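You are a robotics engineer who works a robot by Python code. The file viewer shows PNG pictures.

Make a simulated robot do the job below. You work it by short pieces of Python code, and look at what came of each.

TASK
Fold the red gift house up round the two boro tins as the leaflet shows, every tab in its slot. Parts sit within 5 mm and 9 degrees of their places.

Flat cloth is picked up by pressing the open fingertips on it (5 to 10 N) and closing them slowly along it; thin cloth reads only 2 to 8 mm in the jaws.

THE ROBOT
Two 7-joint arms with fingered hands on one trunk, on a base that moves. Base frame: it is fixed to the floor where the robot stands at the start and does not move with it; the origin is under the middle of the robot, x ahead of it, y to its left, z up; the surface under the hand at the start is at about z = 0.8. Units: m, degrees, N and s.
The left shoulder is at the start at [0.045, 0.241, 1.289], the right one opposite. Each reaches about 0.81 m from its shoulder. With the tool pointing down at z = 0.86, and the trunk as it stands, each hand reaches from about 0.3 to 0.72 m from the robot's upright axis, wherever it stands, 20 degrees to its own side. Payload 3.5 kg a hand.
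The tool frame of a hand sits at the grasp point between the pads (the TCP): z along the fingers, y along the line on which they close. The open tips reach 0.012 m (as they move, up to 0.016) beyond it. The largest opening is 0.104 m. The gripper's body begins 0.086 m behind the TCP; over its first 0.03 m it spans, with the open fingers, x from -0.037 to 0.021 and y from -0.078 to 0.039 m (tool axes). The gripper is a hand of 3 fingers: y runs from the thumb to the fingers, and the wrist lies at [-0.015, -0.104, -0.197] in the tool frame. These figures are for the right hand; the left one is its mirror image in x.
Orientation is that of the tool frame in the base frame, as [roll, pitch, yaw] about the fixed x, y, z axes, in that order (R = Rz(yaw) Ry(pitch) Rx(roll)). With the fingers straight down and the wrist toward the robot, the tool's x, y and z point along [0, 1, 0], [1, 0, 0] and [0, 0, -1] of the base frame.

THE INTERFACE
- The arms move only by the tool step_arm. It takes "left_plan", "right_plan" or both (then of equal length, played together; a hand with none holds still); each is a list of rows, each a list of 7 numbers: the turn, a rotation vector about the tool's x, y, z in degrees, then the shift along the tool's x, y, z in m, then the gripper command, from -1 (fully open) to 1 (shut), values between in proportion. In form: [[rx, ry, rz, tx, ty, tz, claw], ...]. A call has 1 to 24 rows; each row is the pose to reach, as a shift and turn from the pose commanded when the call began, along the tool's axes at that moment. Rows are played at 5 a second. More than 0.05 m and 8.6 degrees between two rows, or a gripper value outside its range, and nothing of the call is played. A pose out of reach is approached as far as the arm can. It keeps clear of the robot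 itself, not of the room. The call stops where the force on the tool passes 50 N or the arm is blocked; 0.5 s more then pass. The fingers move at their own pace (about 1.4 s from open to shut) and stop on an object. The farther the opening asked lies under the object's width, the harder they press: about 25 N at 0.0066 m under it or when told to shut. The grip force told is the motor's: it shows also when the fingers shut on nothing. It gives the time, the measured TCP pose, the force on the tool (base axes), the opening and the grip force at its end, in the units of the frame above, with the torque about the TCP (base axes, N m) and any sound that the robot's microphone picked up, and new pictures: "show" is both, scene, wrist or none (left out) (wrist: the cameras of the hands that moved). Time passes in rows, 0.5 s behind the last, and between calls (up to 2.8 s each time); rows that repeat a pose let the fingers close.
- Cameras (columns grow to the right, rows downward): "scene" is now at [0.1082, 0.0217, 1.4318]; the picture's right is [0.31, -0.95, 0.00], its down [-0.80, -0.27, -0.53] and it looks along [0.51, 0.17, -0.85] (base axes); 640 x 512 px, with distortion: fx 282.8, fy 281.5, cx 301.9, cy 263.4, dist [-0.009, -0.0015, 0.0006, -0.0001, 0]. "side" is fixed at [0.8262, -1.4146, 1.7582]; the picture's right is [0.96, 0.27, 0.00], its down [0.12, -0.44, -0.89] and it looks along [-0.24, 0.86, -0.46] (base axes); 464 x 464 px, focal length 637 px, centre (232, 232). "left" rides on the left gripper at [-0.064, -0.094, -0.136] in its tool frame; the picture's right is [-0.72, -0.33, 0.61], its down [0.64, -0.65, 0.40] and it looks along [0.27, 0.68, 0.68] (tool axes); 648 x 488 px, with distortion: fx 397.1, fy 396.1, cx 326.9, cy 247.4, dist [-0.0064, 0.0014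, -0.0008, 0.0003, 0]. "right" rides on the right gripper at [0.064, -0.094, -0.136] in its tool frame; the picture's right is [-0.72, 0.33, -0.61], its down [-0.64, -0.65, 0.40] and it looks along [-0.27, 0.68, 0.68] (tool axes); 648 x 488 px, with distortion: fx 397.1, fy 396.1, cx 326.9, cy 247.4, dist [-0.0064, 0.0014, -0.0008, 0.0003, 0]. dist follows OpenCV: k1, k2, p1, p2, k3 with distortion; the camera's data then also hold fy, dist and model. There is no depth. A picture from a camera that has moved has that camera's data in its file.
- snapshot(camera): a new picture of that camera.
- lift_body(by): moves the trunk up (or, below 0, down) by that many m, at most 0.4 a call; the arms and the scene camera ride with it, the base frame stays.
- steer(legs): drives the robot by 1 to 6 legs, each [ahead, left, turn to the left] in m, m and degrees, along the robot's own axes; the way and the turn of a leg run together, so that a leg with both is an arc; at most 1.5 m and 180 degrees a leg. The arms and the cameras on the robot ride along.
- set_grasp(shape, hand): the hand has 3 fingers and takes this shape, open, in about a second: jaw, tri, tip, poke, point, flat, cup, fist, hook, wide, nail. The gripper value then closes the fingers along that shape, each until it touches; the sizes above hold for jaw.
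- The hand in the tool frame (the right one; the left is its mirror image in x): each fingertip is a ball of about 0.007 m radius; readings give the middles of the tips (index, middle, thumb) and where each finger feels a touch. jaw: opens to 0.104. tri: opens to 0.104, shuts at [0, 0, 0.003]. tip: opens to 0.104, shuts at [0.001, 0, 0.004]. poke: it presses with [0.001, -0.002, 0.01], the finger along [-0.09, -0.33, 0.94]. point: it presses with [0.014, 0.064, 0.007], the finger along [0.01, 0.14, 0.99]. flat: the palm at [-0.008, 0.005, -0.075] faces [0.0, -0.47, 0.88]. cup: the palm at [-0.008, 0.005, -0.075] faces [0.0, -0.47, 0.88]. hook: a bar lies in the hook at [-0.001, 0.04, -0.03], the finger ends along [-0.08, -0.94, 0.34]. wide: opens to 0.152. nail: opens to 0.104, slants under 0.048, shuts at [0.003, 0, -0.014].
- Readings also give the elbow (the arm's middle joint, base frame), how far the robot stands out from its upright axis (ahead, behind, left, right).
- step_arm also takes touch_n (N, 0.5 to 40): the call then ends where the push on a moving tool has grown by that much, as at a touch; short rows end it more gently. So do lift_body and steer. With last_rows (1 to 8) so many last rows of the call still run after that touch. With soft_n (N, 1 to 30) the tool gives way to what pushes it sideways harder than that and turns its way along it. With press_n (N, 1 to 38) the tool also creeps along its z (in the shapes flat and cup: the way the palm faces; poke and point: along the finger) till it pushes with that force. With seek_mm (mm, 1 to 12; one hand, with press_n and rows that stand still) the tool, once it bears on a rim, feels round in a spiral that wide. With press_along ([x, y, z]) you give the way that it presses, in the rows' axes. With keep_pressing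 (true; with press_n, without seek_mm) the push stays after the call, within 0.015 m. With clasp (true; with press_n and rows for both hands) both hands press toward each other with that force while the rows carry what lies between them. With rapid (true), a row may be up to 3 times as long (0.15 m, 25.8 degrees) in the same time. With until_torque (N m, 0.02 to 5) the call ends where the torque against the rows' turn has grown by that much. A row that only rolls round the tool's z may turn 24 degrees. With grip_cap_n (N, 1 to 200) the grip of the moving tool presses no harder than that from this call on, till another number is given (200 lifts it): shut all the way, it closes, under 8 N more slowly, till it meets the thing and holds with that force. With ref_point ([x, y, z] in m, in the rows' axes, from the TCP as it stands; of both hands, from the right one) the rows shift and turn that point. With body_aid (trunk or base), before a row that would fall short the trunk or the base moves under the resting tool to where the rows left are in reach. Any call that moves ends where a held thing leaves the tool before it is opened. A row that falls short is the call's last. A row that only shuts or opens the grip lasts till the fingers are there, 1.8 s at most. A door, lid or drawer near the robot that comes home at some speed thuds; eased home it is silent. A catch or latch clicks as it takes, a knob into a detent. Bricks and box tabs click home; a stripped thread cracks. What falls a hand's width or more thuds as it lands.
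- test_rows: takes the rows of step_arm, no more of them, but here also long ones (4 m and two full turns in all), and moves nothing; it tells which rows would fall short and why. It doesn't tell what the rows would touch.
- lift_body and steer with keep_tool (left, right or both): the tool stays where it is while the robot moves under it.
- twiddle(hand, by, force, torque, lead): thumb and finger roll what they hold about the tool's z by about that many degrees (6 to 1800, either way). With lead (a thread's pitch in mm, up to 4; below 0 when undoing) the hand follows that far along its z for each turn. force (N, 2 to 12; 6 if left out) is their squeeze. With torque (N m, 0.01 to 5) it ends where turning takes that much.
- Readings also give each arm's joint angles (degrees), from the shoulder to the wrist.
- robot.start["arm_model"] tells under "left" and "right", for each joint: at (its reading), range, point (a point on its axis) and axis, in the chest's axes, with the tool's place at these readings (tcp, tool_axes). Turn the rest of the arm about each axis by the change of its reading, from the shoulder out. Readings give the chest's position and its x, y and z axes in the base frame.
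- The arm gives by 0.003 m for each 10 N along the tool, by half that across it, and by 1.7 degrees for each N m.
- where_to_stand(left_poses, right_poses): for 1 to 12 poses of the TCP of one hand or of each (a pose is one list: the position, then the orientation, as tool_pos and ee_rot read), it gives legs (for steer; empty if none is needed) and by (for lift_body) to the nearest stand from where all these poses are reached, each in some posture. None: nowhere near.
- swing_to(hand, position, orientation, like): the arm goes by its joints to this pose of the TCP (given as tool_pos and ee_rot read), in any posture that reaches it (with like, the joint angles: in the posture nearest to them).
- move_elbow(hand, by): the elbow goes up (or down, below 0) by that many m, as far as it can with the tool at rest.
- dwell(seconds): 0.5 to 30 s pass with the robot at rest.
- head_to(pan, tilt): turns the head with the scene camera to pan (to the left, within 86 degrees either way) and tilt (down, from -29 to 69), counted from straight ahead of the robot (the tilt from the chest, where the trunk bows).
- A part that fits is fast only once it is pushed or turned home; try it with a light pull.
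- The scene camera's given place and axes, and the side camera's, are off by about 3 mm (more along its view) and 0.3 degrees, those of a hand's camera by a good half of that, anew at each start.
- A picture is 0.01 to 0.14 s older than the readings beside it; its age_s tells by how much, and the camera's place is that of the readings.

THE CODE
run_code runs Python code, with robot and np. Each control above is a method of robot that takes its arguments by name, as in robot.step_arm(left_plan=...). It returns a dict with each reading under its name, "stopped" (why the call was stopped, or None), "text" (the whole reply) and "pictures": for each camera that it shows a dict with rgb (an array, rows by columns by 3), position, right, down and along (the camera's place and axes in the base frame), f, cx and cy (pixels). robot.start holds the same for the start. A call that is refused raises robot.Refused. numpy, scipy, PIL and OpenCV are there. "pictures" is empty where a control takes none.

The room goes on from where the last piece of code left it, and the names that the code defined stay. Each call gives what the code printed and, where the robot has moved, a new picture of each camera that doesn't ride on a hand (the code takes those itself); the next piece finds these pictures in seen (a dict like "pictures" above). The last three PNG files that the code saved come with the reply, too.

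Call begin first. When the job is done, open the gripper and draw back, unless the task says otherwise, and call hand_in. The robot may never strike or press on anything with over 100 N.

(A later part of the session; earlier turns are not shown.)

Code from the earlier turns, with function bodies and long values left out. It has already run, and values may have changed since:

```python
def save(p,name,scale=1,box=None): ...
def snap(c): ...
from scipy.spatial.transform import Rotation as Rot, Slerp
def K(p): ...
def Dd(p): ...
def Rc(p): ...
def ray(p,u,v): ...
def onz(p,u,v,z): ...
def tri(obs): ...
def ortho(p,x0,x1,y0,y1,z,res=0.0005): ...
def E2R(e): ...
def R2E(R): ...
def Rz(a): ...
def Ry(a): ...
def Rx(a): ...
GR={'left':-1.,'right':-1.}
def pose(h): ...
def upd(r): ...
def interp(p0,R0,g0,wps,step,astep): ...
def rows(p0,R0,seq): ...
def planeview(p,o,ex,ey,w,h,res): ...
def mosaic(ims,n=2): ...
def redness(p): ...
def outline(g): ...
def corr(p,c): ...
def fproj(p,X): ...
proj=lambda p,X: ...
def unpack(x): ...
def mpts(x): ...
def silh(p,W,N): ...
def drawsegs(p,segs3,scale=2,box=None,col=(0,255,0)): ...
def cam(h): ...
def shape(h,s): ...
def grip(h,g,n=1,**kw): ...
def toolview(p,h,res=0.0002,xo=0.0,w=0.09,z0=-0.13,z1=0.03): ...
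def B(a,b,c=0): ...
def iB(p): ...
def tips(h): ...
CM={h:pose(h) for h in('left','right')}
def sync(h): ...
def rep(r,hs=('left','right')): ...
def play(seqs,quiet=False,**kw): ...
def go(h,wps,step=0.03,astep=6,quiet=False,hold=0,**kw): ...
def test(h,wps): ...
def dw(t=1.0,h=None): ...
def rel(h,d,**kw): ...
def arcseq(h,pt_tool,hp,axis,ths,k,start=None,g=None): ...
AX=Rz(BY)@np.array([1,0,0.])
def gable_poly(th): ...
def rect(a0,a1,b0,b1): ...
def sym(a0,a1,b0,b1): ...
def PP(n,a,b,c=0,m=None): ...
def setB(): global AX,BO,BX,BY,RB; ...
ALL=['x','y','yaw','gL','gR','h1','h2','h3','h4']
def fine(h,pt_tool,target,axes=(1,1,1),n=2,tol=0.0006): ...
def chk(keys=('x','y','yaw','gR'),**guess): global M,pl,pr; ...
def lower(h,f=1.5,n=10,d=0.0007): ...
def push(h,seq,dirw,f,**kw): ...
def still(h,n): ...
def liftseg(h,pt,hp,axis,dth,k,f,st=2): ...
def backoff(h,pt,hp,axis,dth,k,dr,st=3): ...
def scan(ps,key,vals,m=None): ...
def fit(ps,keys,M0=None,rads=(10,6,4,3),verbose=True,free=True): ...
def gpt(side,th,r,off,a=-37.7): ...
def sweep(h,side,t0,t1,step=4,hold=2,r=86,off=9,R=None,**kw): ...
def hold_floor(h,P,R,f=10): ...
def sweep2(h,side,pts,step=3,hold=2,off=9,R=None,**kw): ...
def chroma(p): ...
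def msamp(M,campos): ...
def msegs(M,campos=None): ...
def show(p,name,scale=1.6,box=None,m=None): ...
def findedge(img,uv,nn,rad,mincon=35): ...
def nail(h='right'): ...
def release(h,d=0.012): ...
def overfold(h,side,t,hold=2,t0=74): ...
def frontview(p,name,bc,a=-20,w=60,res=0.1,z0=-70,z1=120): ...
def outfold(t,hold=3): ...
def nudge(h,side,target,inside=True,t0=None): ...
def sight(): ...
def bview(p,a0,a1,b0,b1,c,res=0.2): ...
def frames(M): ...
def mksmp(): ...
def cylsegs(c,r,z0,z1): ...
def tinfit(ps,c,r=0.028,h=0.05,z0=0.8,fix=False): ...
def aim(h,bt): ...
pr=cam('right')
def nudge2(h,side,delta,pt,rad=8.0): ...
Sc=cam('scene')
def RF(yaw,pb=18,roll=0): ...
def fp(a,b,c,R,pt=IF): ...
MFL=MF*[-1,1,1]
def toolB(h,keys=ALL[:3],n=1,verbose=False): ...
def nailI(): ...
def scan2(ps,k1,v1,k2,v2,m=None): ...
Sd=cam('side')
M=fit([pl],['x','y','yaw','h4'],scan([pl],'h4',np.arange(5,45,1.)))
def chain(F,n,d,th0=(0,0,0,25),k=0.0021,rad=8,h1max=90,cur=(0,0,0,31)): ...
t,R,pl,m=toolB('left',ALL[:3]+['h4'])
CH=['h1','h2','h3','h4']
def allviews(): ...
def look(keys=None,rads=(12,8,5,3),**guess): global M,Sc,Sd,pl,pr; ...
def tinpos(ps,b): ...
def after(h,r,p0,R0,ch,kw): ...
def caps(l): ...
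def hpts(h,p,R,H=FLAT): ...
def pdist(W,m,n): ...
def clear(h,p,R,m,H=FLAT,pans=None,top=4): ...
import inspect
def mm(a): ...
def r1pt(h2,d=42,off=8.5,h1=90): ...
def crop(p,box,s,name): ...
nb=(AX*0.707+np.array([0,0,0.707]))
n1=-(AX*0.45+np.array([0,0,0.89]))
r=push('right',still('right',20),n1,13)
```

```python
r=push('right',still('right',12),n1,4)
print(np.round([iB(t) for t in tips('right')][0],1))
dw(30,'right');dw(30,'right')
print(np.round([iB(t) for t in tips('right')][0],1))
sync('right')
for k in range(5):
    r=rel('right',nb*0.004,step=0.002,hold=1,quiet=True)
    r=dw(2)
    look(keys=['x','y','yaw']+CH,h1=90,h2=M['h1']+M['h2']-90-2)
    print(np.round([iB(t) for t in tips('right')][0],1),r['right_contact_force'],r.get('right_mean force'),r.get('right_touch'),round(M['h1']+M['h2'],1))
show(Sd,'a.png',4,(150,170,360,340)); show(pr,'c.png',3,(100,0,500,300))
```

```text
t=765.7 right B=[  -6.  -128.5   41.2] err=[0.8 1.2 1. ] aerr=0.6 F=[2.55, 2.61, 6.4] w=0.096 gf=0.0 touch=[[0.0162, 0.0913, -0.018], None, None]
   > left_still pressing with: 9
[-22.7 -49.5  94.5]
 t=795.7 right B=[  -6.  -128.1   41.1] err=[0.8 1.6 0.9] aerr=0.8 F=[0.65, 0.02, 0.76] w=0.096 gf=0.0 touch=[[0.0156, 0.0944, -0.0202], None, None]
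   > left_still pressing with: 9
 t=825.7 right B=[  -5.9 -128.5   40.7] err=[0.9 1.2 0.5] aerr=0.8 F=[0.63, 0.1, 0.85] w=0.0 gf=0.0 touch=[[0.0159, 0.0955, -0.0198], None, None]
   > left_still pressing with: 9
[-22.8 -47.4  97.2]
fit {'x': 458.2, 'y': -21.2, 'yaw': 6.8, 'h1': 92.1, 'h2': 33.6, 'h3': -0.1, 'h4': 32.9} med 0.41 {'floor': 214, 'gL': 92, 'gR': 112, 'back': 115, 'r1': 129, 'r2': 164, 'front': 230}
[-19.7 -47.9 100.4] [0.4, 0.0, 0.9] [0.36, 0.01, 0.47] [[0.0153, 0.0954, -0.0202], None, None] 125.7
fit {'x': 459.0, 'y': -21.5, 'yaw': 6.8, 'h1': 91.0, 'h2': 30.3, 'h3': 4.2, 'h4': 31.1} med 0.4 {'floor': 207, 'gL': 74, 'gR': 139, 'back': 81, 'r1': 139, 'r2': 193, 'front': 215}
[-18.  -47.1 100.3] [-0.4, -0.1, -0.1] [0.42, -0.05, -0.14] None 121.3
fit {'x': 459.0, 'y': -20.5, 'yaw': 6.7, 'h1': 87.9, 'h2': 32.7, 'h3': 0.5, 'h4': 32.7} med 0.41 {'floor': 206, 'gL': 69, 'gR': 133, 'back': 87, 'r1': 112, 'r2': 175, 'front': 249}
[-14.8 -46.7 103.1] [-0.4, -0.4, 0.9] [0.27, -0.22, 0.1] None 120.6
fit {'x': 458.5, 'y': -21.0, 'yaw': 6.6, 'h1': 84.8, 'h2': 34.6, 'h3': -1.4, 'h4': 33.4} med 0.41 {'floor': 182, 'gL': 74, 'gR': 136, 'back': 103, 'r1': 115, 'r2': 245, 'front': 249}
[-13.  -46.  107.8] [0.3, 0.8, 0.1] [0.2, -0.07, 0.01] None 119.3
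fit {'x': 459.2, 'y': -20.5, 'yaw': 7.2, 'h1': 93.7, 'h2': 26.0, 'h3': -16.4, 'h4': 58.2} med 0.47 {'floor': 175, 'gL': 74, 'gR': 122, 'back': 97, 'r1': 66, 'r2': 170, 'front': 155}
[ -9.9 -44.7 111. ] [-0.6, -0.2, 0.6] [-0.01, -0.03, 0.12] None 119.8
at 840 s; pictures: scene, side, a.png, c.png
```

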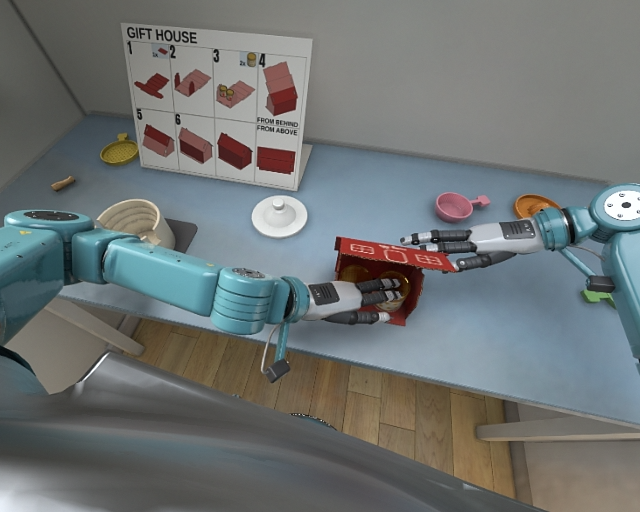

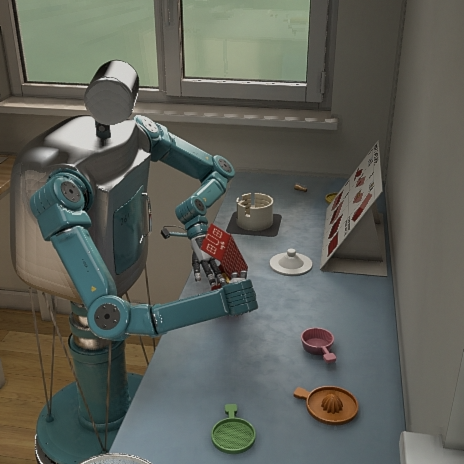

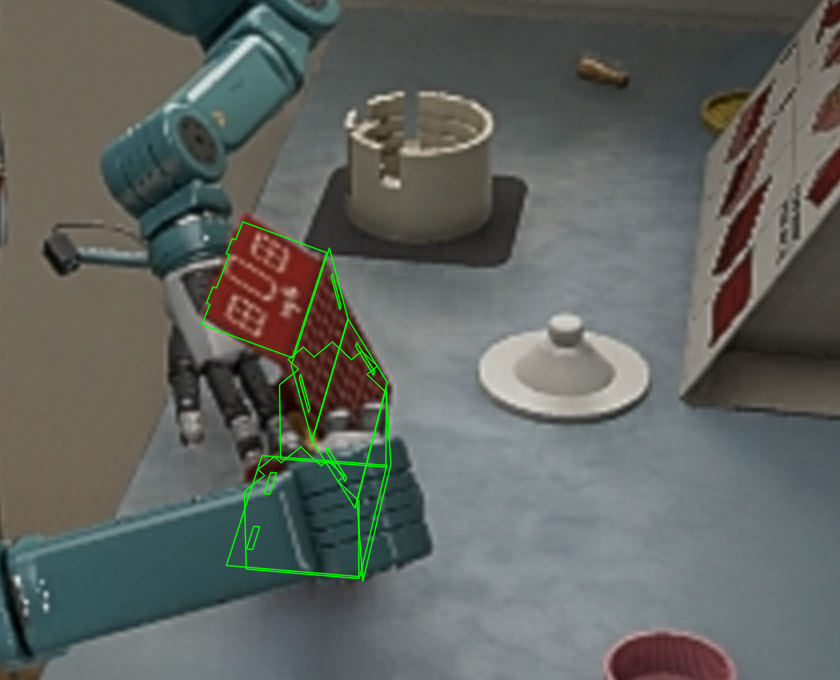

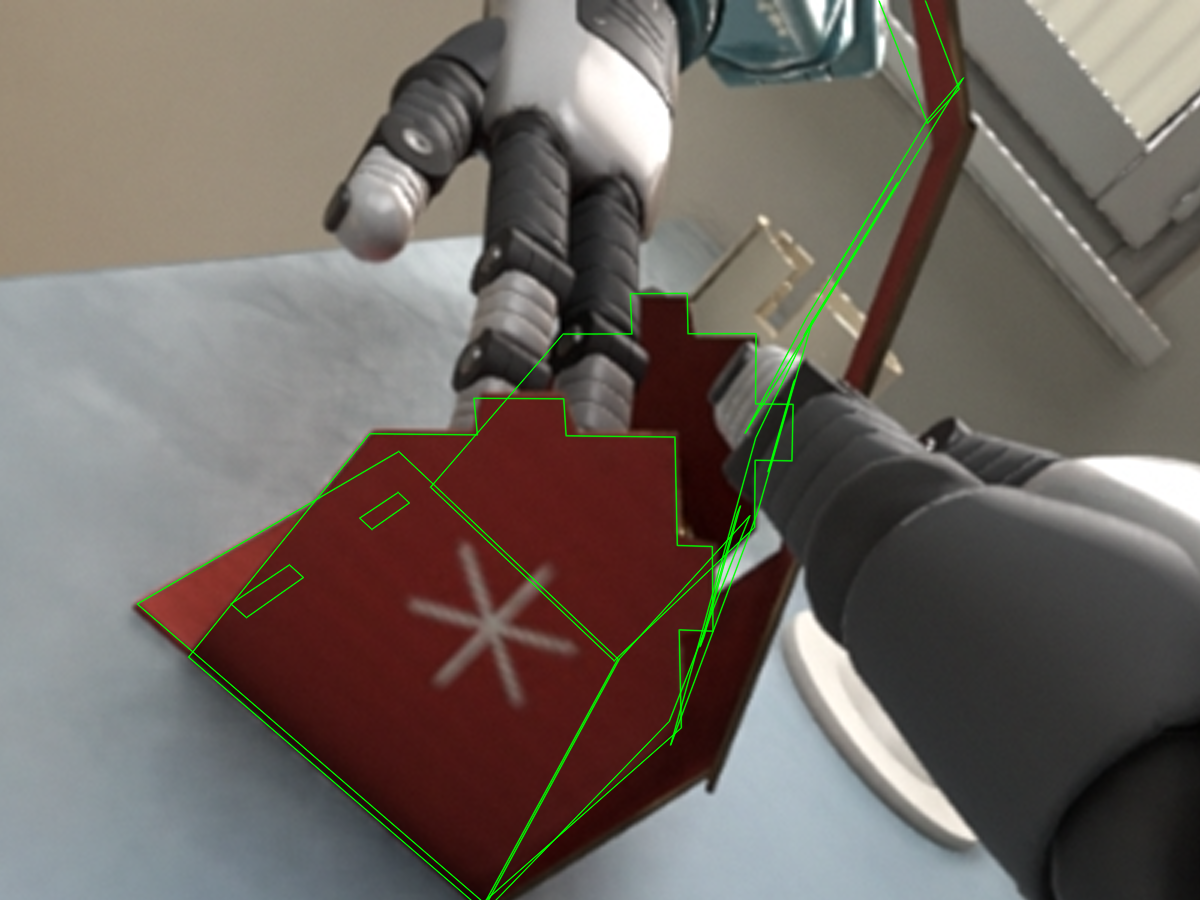

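```python
M.update(h3=0,h4=32.5)
look(keys=['x','y','yaw']+CH,h1=81,h2=34)
for k in range(2):
    r=rel('right',AX*0.005+np.array([0,0,0.001]),step=0.002,hold=1,quiet=True)
    r=dw(2)
    look(keys=['x','y','yaw']+CH,h1=M['h1']-2)
    print(np.round([iB(t) for t in tips('right')][0],1),r.get('right_mean force'),r.get('right_touch'),round(M['h1']+M['h2'],1),clear('right',*pose('right'),M,top=1))
show(Sd,'a.png',4,(150,170,360,340)); show(pr,'c.png',3,(100,0,500,300))
```

```text
fit {'x': 459.0, 'y': -20.8, 'yaw': 6.7, 'h1': 82.4, 'h2': 33.2, 'h3': -0.2, 'h4': 32.7} med 0.44 {'floor': 178, 'gL': 80, 'gR': 135, 'back': 78, 'r1': 125, 'r2': 220, 'front': 227}
fit {'x': 458.6, 'y': -21.3, 'yaw': 6.7, 'h1': 79.8, 'h2': 34.7, 'h3': -1.3, 'h4': 33.1} med 0.39 {'floor': 174, 'gL': 82, 'gR': 138, 'back': 118, 'r1': 113, 'r2': 222, 'front': 208}
[ -5.4 -45.8 110.5] [0.04, 0.04, 0.12] None 114.5 [(-0.9, 'index', 'r1', (51, -45))]
fit {'x': 458.6, 'y': -21.1, 'yaw': 6.7, 'h1': 77.7, 'h2': 32.8, 'h3': -0.3, 'h4': 32.8} med 0.4 {'floor': 167, 'gL': 87, 'gR': 150, 'back': 81, 'r1': 168, 'r2': 190, 'front': 205}
[  0.1 -46.8 111.7] [0.18, -0.02, 0.21] None 110.5 [(-0.8, 'index', 'r1', (52, -46))]
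at 846 s; pictures: scene, side, a.png, c.png
```

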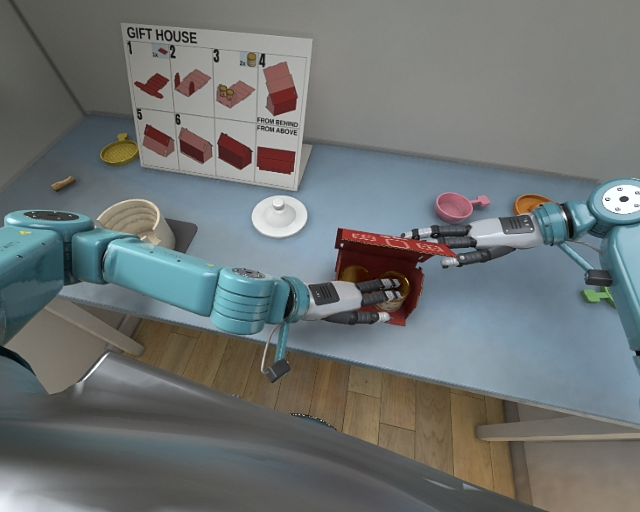

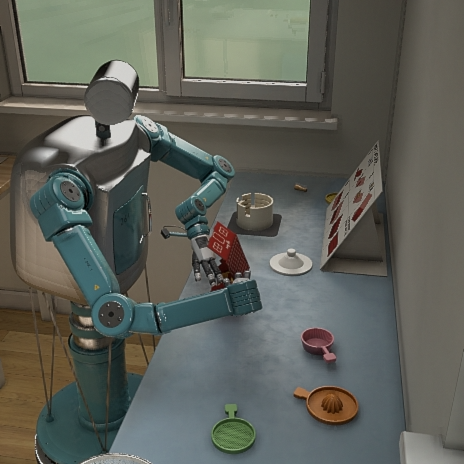

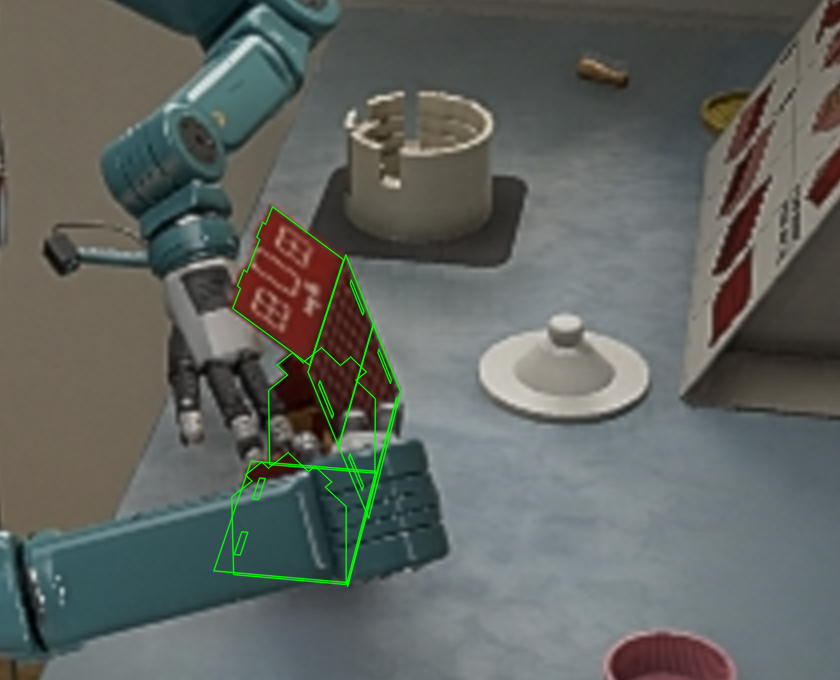

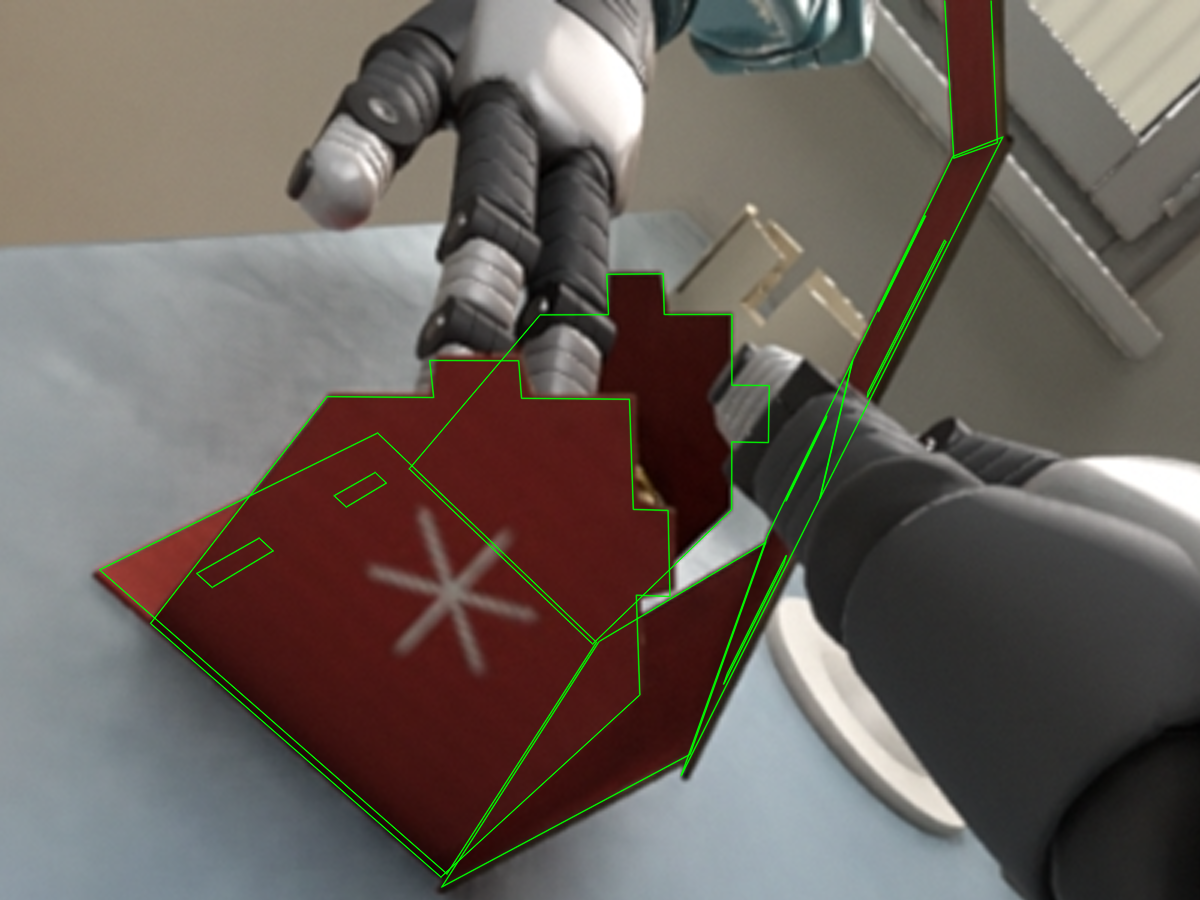

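```python
setB()
mH=dict(M,h1=90.5,h2=44.5,h3=0,h4=32.5,z=0,pitch=0)
def r2pt(h3,d=44,off=7.5,m=None):
    m=dict(m or mH,h3=h3); q=iB(PP('r2',d,0,-off,m)); return q[[0,2]]
print({k:(v['range'] if 'range' in v else v) for k,v in enumerate(robot.start['arm_model']['left']['joints'])} if 'joints' in robot.start['arm_model']['left'] else robot.start['arm_model']['left'])
Lp=[]
for h3,roll in [(0,45),(20,35),(45,20),(70,10),(90,0)]:
    c=r2pt(h3)
    for sg in (1,-1):
        w=fp(c[0],48,c[1],RF(-85,18,sg*roll),MFL)
        print(h3,sg*roll,np.round(c),clear('left',*w,dict(mH,h3=h3),top=3))
```

```text
{'at': [34.86, 42.5, -17.11, 143.81, 42.18, -114.52, 47.74], 'range': [[-66.0, 170.0], [-23.0, 147.0], [-147.0, 147.0], [2.0, 144.0], [-164.0, 164.0], [-115.0, 115.0], [-172.0, 172.0]], 'point': [[0.02, 0.1735, 0.0], [0.02, 0.2405, 0.0], [0.0581, 0.3016, -0.0547], [0.1729, 0.438, -0.1715], [0.2178, 0.3845, -0.1092], [0.2538, 0.257, 0.0261], [0.2898, 0.257, -0.0154]], 'axis': [[0.0, -1.0, 0.0], [0.8205, 0.0, 0.5716], [-0.4215, -0.6755, 0.605], [0.1276, -0.7047, -0.6979], [-0.1899, 0.6733, -0.7145], [-0.5591, -0.6724, -0.485], [-0.6554, 0.0002, 0.7553]], 'slides': [False, False, False, False, False, False, False], 'tcp': [0.3715, 0.2419, -0.1635], 'tool_axes': [[0.0002, 1.0, -0.0001], [0.9976, -0.0002, 0.0689], [0.0689, -0.0001, -0.9976]]}
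0 45 [-64. 137.] [(-4.2, 'middle', 'front', (-1, 65)), (-4.2, 'middle', 'r2', (57, 65)), (3.5, 'index', 'front', (19, 74))]
0 -45 [-64. 137.] [(-1.0, 'middle', 'r2', (43, 47)), (2.6, 'index', 'front', (3, 60)), (3.0, 'index', 'r2', (63, 60))]
20 35 [-75. 126.] [(-8.4, 'index', 'front', (15, 65)), (0.6, 'middle', 'r2', (42, 47)), (2.3, 'middle', 'front', (-7, 63))]
20 -35 [-75. 126.] [(-1.2, 'middle', 'r2', (43, 47)), (5.6, 'index', 'front', (1, 59)), (5.7, 'index', 'r2', (64, 59))]
45 20 [-82. 108.] [(-1.9, 'index', 'front', (8, 53)), (-0.5, 'middle', 'r2', (42, 47)), (2.2, 'index', 'r2', (65, 53))]
45 -20 [-82. 108.] [(-1.4, 'middle', 'r2', (43, 47)), (6.1, 'middle', 'front', (-14, 47)), (8.8, 'index', 'front', (-1, 58))]
70 10 [-81.  89.] [(-1.5, 'middle', 'r2', (43, 47)), (6.3, 'middle', 'front', (-14, 47)), (9.1, 'index', 'front', (1, 54))]
70 -10 [-81.  89.] [(-1.7, 'middle', 'r2', (43, 47)), (5.7, 'middle', 'front', (-14, 47)), (9.7, 'middle', 'gL', (-79, 96))]
90 0 [-74.  75.] [(-1.9, 'middle', 'gL', (-75, 84)), (-1.9, 'middle', 'r2', (43, 47)), (5.4, 'middle', 'front', (-13, 47))]
90 0 [-74.  75.] [(-1.9, 'middle', 'gL', (-75, 84)), (-1.9, 'middle', 'r2', (43, 47)), (5.4, 'middle', 'front', (-13, 47))]
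at 846 s; pictures: none, as the robot has not moved
```

```python
def p6(w): return [float(x) for x in w[0]]+[float(x) for x in Rot.from_matrix(w[1]).as_euler('xyz',degrees=True)]
def LP(yaw=-80):
    L=[fp(-50,48,160,RF(yaw,18,-45),MFL)]
    for h3,roll in [(0,-45),(20,-38),(45,-28),(70,-20),(90,-15)]:
        c=r2pt(h3,43,8.5);L.append(fp(c[0],48,c[1],RF(yaw,18,roll),MFL))
    L+= [fp(-130,35,60,RF(-70,18,-10),MFL),fp(-125,35,22,RF(-70,18,-10),MFL),fp(-82,35,22,RF(-70,18,-10),MFL)]
    return L
c=r1pt(45,40,7.5);Rh=fp(c[0],-55,c[1],RF(94,20))
for w,h3 in zip(LP(),[0,0,20,45,70,90,80,80,90]): print(h3,clear('left',*w,dict(mH,h3=h3),top=3))
q=robot.where_to_stand(left_poses=[p6(w) for w in LP()],right_poses=[p6(Rh)]);print(q['text'])
q=robot.where_to_stand(left_poses=[p6(w) for w in LP()+[fp(-130,-20,70,RF(-58,14),MFL),fp(-45,-30,58,RF(-58,14),MFL)]],right_poses=[p6(Rh)]);print(q['text'])
```

```text
0 [(25.2, 'middle', 'r2', (49, 47)), (25.8, 'middle', 'front', (-23, 47)), (28.3, 'index', 'front', (-5, 59))]
0 [(0.1, 'middle', 'r2', (42, 47)), (2.7, 'index', 'front', (3, 59)), (3.0, 'index', 'r2', (63, 59))]
20 [(-0.2, 'middle', 'r2', (42, 47)), (6.7, 'index', 'front', (0, 58)), (6.7, 'index', 'r2', (63, 58))]
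45 [(-0.6, 'middle', 'r2', (42, 47)), (7.3, 'middle', 'front', (-15, 47)), (11.1, 'index', 'front', (-4, 57))]
70 [(-0.8, 'middle', 'r2', (42, 47)), (6.8, 'middle', 'front', (-15, 47)), (9.1, 'middle', 'gL', (-78, 97))]
90 [(-3.5, 'middle', 'gL', (-72, 85)), (-1.0, 'middle', 'r2', (43, 47)), (6.4, 'middle', 'front', (-14, 47))]
80 [(30.1, 'middle', 'front', (26, 34)), (38.2, 'middle', 'r2', (98, 34)), (51.4, 'middle', 'gL', (-132, 68))]
80 [(10.9, 'middle', 'front', (59, 34)), (14.6, 'middle', 'table', ()), (19.2, 'index', 'table', ())]
90 [(-8.4, 'middle', 'front', (32, 51)), (3.9, 'middle', 'gL', (-88, 36)), (11.1, 'index', 'front', (41, 38))]
legs: []
by: 0.0
legs: [[0.075, -0.075, 0.0]]
by: 0.1
at 846 s; pictures: scene, side
```

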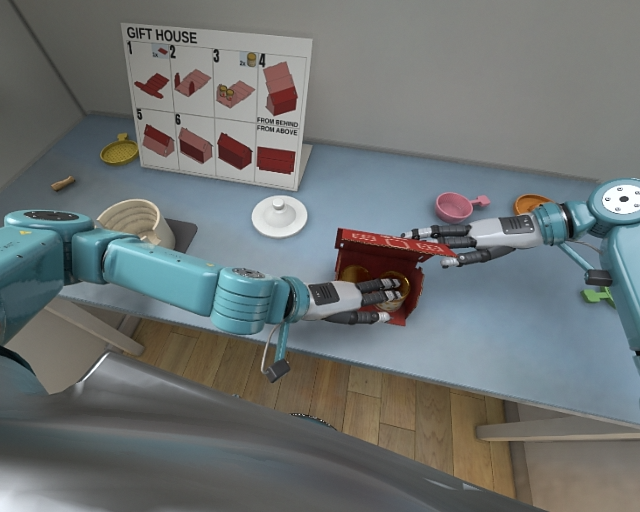

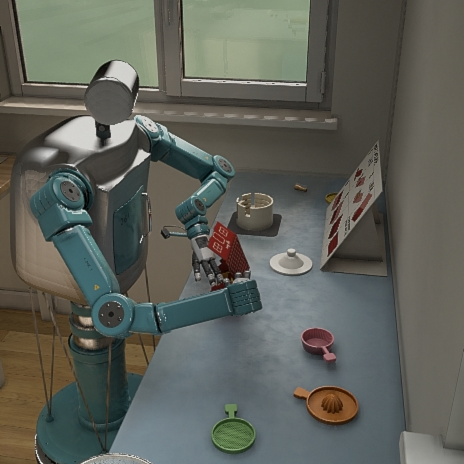

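```python
def pathclear(h,start,wps,m,step=0.01,astep=3):
    seq=interp(start[0],start[1],GR[h],wps,step,astep)
    res=[(clear(h,s[0],s[1],m,top=1)[0],i) for i,s in enumerate(seq)]
    return sorted(res)[:1],len(seq)
def LP(yaw=-80):
    L=[]
    for h3,roll,b,pb,d in [(0,-50,46,18,42),(20,-42,44,16,43),(45,-32,40,13,44),(70,-24,36,10,45),(90,-20,34,8,45)]:
        c=r2pt(h3,d,8.5);L.append(fp(c[0],b,c[1],RF(yaw,pb,roll),MFL))
    return L
for w,h3 in zip(LP(),[0,20,45,70,90]): print(h3,clear('left',*w,dict(mH,h3=h3),top=4))
out=[fp(-42,-30,66,RF(-58,13),MFL),fp(-70,5,68,RF(-63,13),MFL),fp(-98,45,70,RF(-75,14),MFL),fp(-100,105,75,RF(-85,16),MFL),fp(-85,125,120,RF(-85,18,-15),MFL),fp(-60,115,165,RF(-82,18,-40),MFL),fp(-48,46,160,RF(-80,18,-50),MFL)]
st=pose('left')
for w in out:
    print(pathclear('left',st,[w],mH)); st=w
CMl=CM['left'];CM['left']=pose('left');test('left',out+LP());CM['left']=CMl
```

```text
0 [(-0.1, 'middle', 'r2', (41, 45)), (3.4, 'index', 'front', (1, 58)), (3.5, 'index', 'r2', (62, 58)), (8.6, 'middle', 'front', (-16, 45))]
20 [(-0.4, 'middle', 'r2', (42, 43)), (7.5, 'middle', 'front', (-15, 43)), (8.0, 'index', 'front', (-1, 54)), (8.0, 'index', 'r2', (63, 54))]
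45 [(-0.7, 'middle', 'r2', (43, 39)), (6.2, 'middle', 'front', (-14, 39)), (13.2, 'index', 'front', (-5, 48)), (13.2, 'index', 'r2', (62, 48))]
70 [(-1.0, 'middle', 'r2', (45, 35)), (4.8, 'middle', 'front', (-13, 35)), (13.3, 'middle', 'gL', (-77, 104)), (17.9, 'index', 'front', (-11, 43))]
90 [(-1.1, 'middle', 'r2', (45, 33)), (1.7, 'middle', 'gL', (-71, 92)), (4.4, 'middle', 'front', (-12, 33)), (21.0, 'index', 'gL', (-92, 99))]
([((8.9, 'palm', 'front', (50, 80)), 1)], 2)
([((12.1, 'palm', 'front', (50, 80)), 0)], 5)
([((19.8, 'middle', 'gL', (-93, 88)), 1)], 5)
([((16.8, 'middle', 'gL', (-97, 71)), 2)], 7)
([((40.2, 'middle', 'r2', (46, 124)), 5)], 6)
([((31.7, 'middle', 'r2', (54, 118)), 4)], 9)
([((24.2, 'middle', 'r2', (55, 84)), 2)], 7)
every row is in reach
left fingertips at the last pose, as now bent (base frame): [[0.36, 0.01, 0.879], [0.381, 0.004, 0.867], [0.33, 0.046, 0.905]]
at 846 s; pictures: scene, side
```

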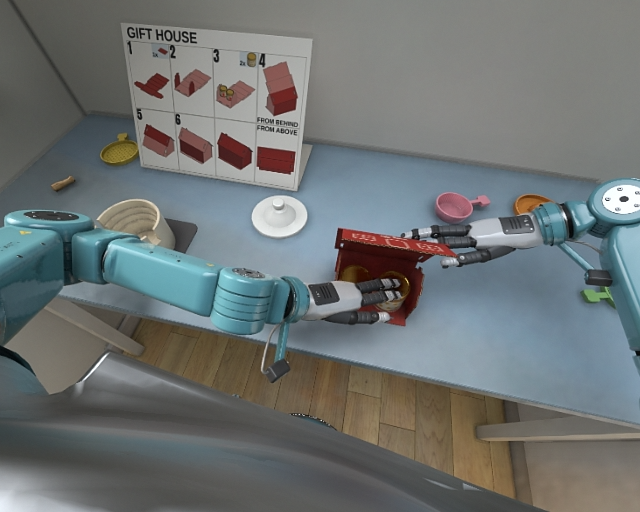

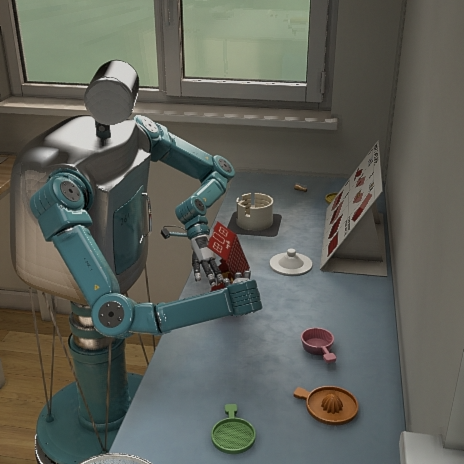

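```python
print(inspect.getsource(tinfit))
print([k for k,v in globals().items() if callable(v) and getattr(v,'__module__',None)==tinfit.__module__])
crop(pl,(220,140,420,420),4,'a.png'); crop(Sc,(320,240,440,335),8,'b.png')
```

```text
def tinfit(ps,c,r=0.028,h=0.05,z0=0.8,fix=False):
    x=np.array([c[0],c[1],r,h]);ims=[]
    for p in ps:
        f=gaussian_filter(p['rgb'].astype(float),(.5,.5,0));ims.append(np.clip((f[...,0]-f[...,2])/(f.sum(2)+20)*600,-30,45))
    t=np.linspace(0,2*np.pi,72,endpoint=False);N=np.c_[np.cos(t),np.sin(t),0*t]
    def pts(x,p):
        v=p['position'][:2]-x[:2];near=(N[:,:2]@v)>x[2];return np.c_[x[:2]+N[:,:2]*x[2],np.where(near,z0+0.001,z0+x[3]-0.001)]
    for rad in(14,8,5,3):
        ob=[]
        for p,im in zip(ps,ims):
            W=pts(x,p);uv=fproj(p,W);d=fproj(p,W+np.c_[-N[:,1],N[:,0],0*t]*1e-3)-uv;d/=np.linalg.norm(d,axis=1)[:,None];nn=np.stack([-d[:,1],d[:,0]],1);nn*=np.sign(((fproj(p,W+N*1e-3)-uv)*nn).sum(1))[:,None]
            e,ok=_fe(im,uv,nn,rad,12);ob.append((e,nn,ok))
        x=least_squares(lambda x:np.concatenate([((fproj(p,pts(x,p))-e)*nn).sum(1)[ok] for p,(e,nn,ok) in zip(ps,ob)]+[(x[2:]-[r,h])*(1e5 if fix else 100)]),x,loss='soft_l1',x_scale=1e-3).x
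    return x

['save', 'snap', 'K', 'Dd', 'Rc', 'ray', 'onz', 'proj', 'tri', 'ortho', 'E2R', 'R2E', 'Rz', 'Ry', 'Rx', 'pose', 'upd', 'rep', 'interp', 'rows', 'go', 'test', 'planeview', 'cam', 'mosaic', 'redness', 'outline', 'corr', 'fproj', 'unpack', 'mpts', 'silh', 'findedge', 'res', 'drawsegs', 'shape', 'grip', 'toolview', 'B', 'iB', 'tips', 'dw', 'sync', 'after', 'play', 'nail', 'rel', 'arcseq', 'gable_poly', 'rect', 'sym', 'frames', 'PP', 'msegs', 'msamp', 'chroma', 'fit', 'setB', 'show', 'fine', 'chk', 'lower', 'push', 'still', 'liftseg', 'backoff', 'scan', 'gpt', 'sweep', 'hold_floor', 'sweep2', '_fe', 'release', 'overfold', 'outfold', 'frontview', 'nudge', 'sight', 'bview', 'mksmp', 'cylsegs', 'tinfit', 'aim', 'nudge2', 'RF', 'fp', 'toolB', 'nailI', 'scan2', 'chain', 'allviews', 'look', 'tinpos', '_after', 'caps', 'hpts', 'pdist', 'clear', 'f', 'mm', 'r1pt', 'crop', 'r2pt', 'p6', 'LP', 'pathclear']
at 846 s; pictures: a.png, b.png
```

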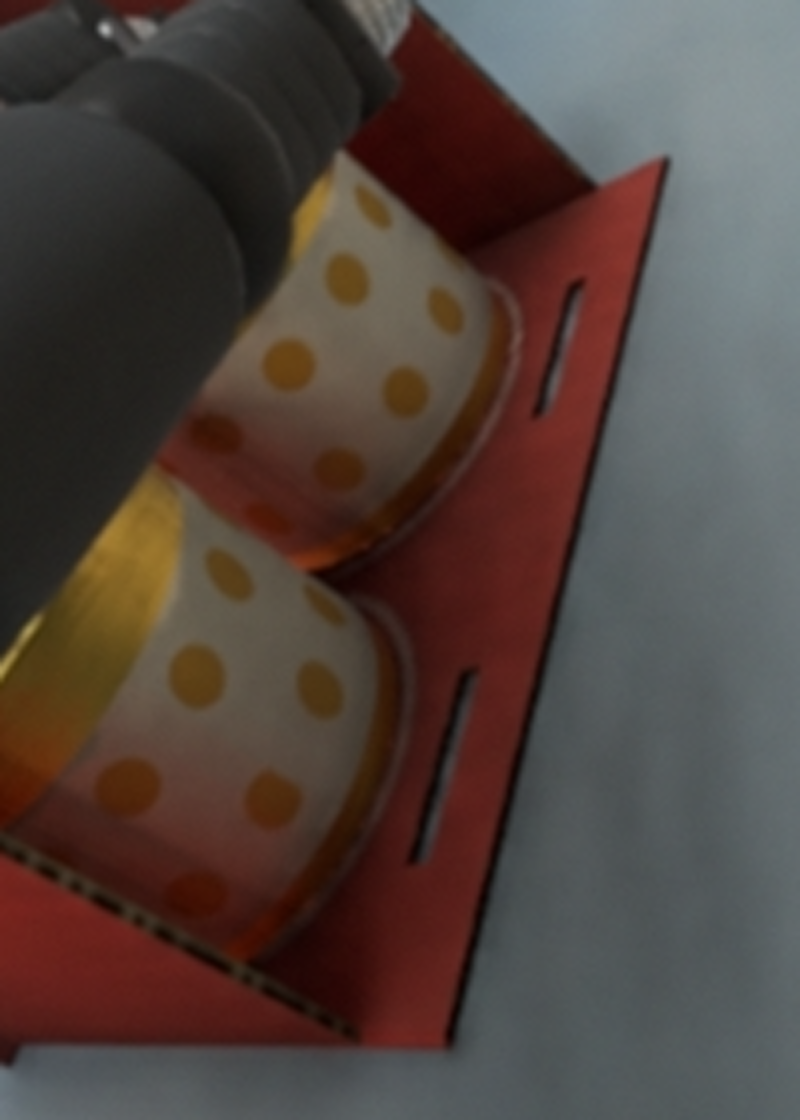

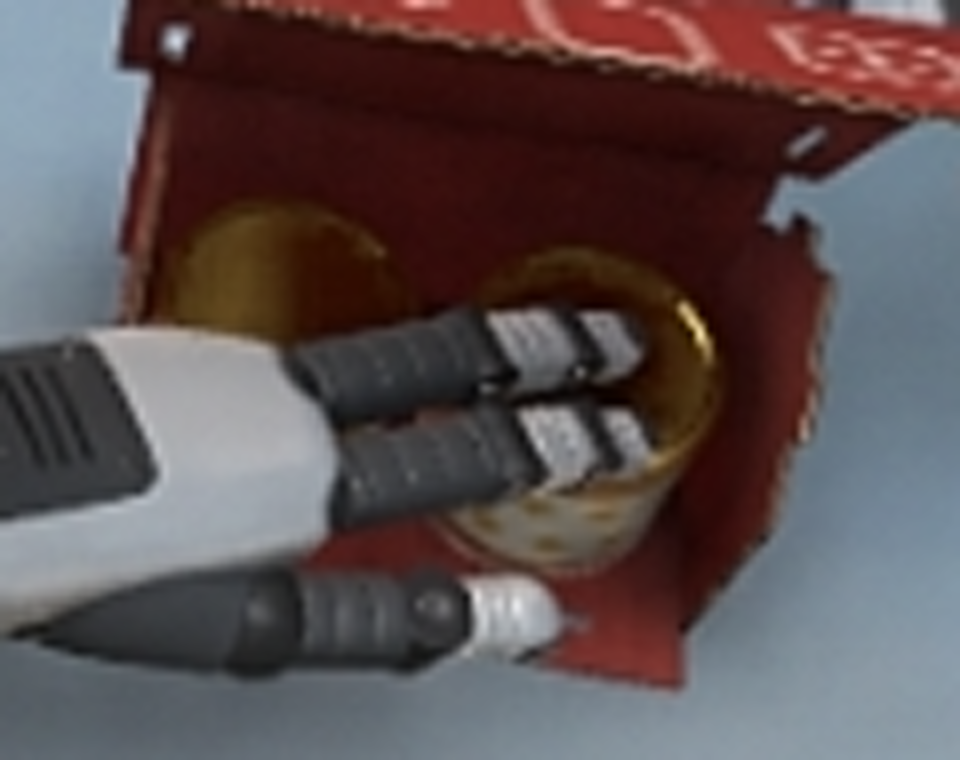

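```python
c0=r1pt(33,42,9,h1=78)
wps=[fp(c0[0]+2,-52,c0[1]+1,RF(94,20))]
for h1,h2 in [(84,33),(90,34),(90,40),(90,46),(90,50)]:
    c=r1pt(h2,41,7.5,h1=h1);wps.append(fp(c[0],-53,c[1],RF(94,20)))
r=go('right',wps,step=0.0018,astep=3,hold=2,touch_n=4)
print(np.round([iB(t) for t in tips('right')],1))
look(keys=ALL[:3]+CH+['pitch','z'],h1=91,h2=43,h3=0,h4=33)
show(Sd,'a.png',4,(150,170,360,340)); crop(pl,(130,0,400,260),4,'b.png'); show(pr,'c.png',3,(100,0,500,300))
```

```text
t=853.6 right B=[  -6.7 -136.3   38.1] err=[ 0.5 -2.1 -0.4] aerr=0.4 F=[1.97, 0.24, 1.0] w=0.0962 gf=0.1 touch=[[0.0144, 0.0958, -0.0224], None, None]
   > left_still pressing with: 9
[[ -23.2  -55.2   95.5]
 [  -2.3  -43.4   93.9]
 [ -48.8 -101.3  102.6]]
fit {'x': 458.5, 'y': -21.4, 'yaw': 6.8, 'h1': 92.0, 'h2': 42.1, 'h3': -0.9, 'h4': 34.9, 'pitch': 0.2, 'z': -1.7} med 0.42 {'floor': 222, 'gL': 107, 'gR': 94, 'back': 122, 'r1': 159, 'r2': 221, 'front': 218}
at 854 s; pictures: scene, side, a.png, b.png, c.png
```

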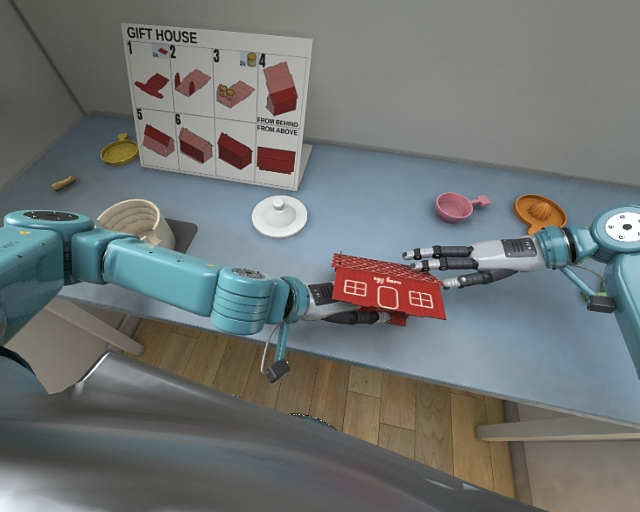

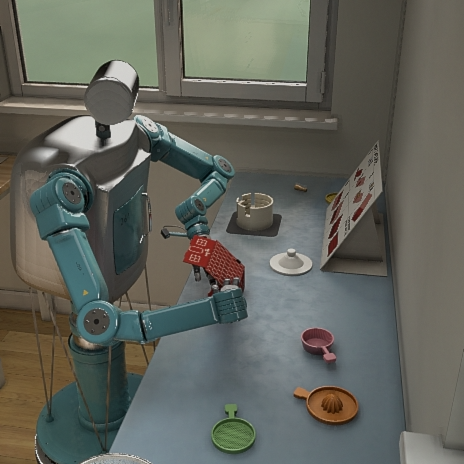

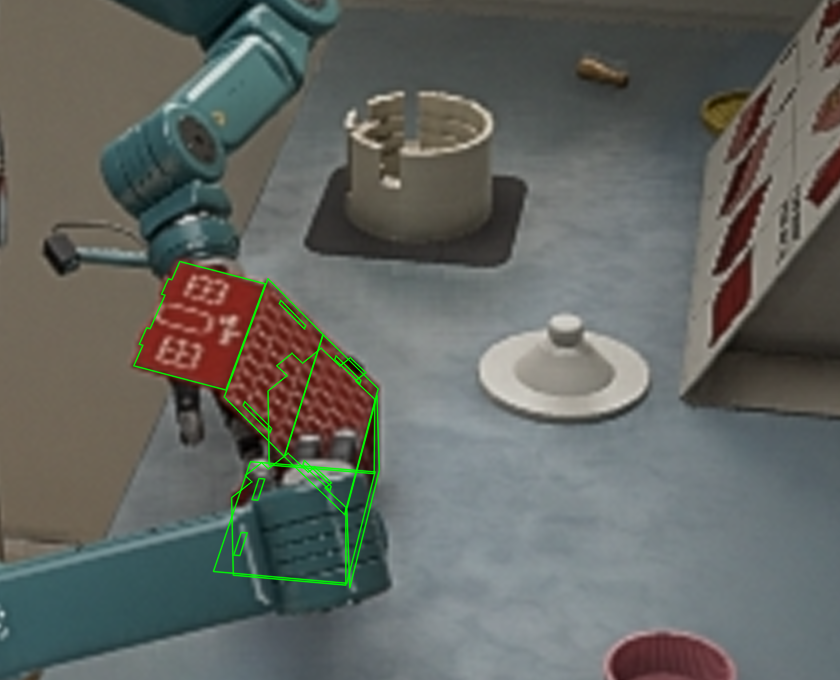

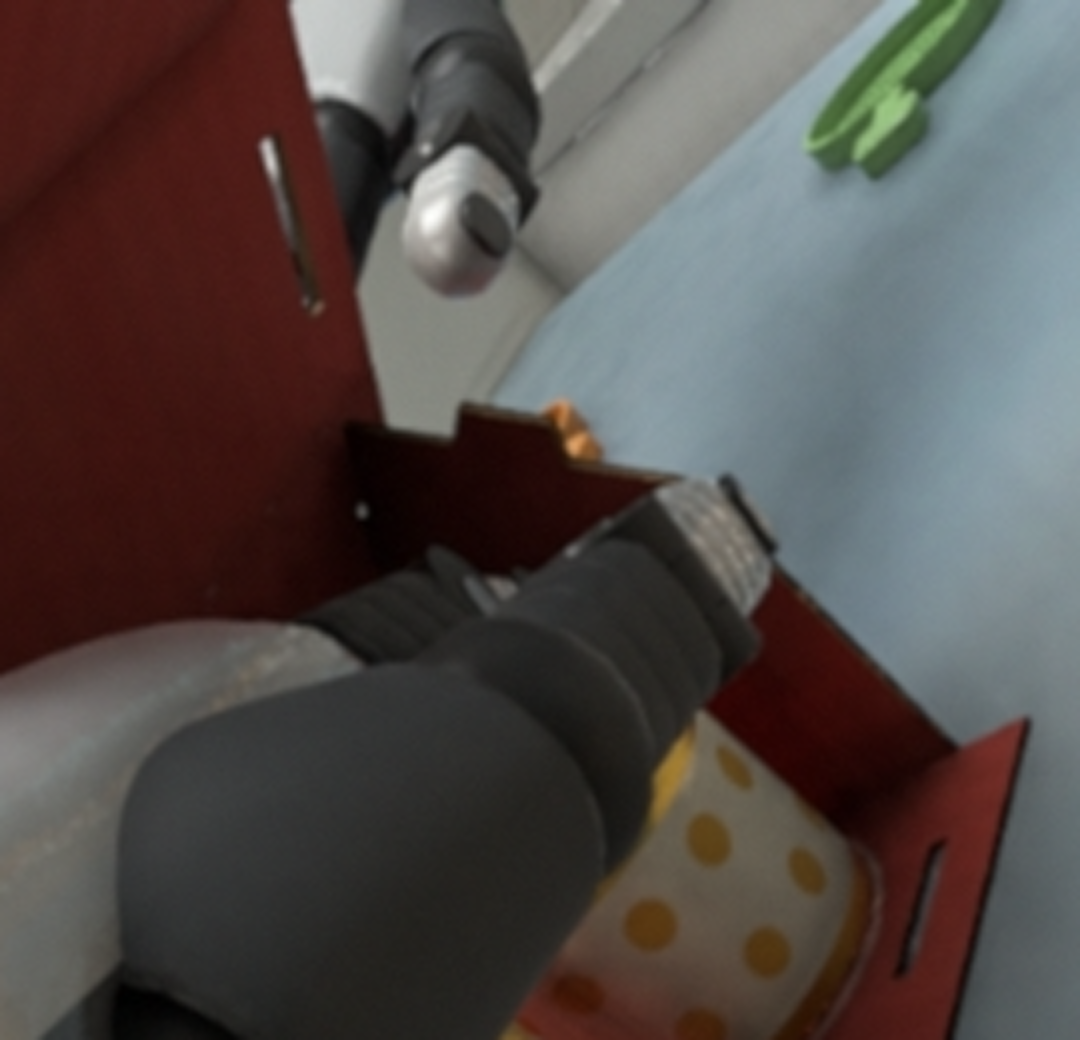

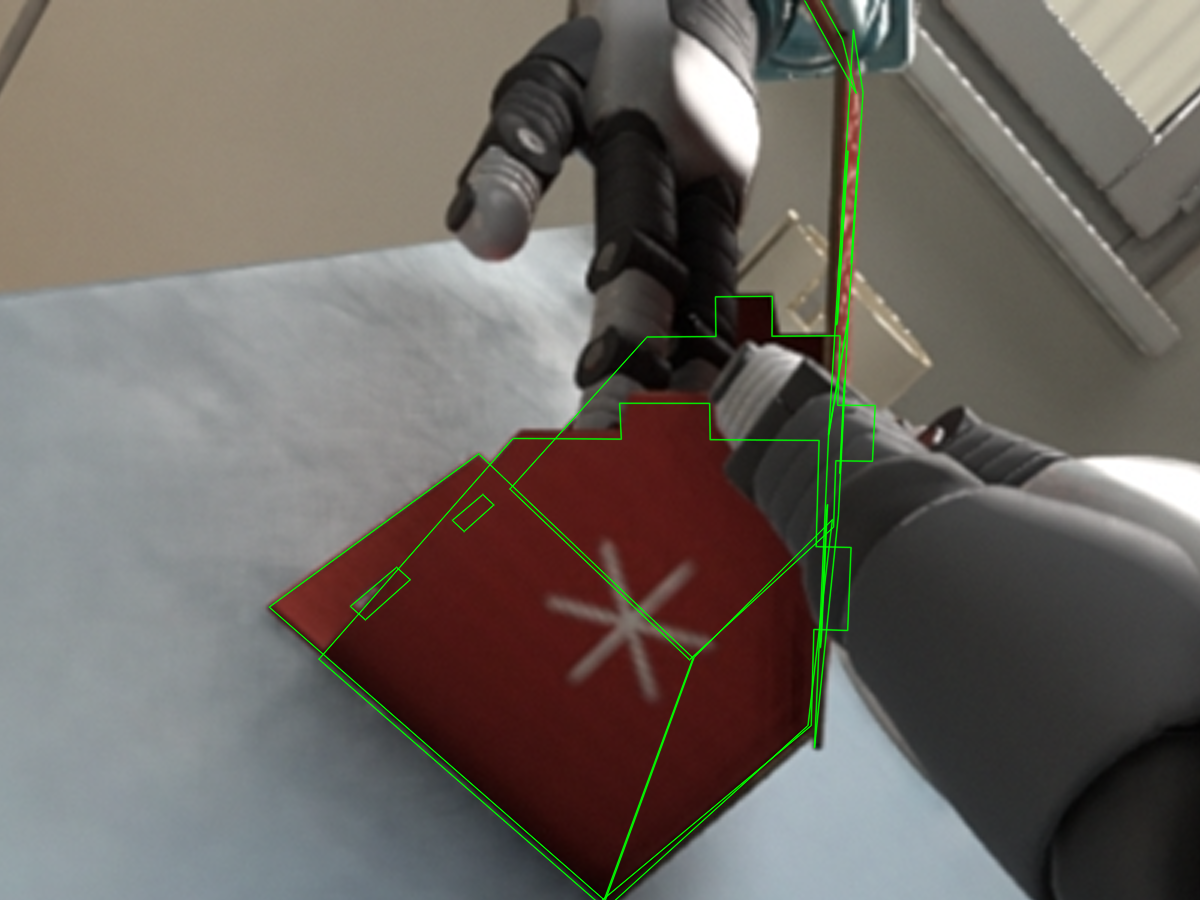

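```python
n1=-(AX*0.3+np.array([0,0,0.95]))
r=push('right',still('right',12),n1,6,keep_pressing=True)
print(np.round([iB(t) for t in tips('right')],1))
print(iB(CM['left'][0]),iB(pose('left')[0]))
r=rel('left',[0,0,0.009],step=0.002,hold=2);rep(r,'right')
print(np.round([iB(t) for t in tips('left')],1),np.round([iB(t) for t in tips('right')],1))
```

```text
t=856.3 right B=[  -8.  -135.5   37.4] err=[ 0.2 -1.4  1.8] aerr=1.0 F=[2.71, 0.68, 4.26] w=0.0 gf=0.1 touch=[[0.0151, 0.0967, -0.0221], None, None]
   > left_still pressing with: 9
   > right_still pressing with: 6
[[ -23.3  -54.    95.4]
 [  -3.1  -43.4   94.3]
 [ -49.9 -101.2  102.3]]
[-100.4501   45.4584    7.5   ] [-98.5129  41.4342  12.7   ]
 t=858.2 left B=[-97.7  42.9  18.1] err=[ 2.7 -2.6  1.6] aerr=0.7 F=[0.24, -0.8, 3.23] w=0.096 gf=0.1 touch=[None, [0.0114, 0.1026, -0.0118], None]
   > right_still pressing with: 6
 t=858.2 right B=[  -7.5 -135.1   37.8] err=[ 0.7 -0.9  2.2] aerr=1.0 F=[3.32, 1.35, 6.08] w=0.096 gf=0.0 touch=[[0.0152, 0.0953, -0.0206], None, None]
   > right_still pressing with: 6
[[ -61.2  -37.2   65.3]
 [ -36.1  -33.    59.1]
 [-108.5  -14.6   77.3]] [[ -23.9  -55.1   94.7]
 [  -2.7  -43.    94.7]
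 [ -49.4 -100.7  102.7]]
at 858 s; pictures: scene, side
```

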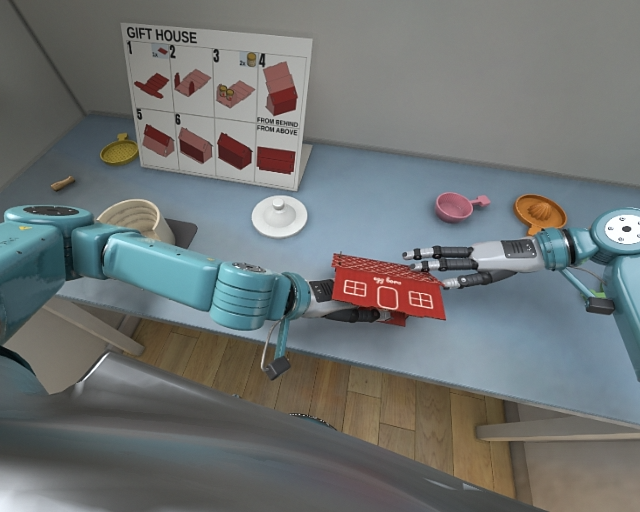

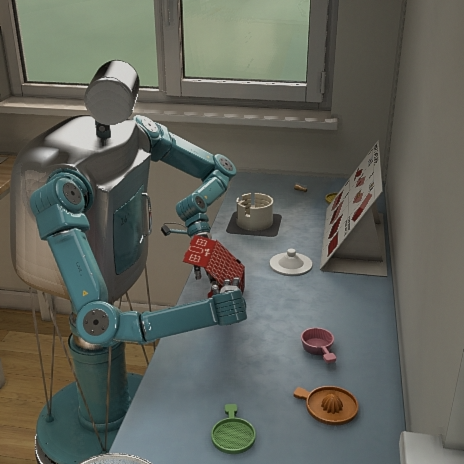

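```python
r=rel('left',[0,0,0.006],step=0.002,hold=3)
print(np.round([iB(t) for t in tips('left')],1), r.get('left_touch'))
print(clear('left',*pose('left'),mH))
```

```text
t=859.8 left B=[-99.5  43.9  23.1] err=[ 0.7 -1.2  0.5] aerr=0.1 F=[-0.21, 0.13, -0.17] w=0.096 gf=0.1 touch=None
   > right_still pressing with: 6
[[ -62.5  -36.5   69.4]
 [ -37.3  -34.3   66.1]
 [-109.7  -14.1   81.9]] None
[(7.0, 'palm', 'front', (51, 81)), (12.3, 'palm', 'r2', (35, 44)), (14.1, 'middle', 'r1', (55, -7)), (14.1, 'middle', 'r2', (2, -5))]
at 860 s; pictures: scene, side
```

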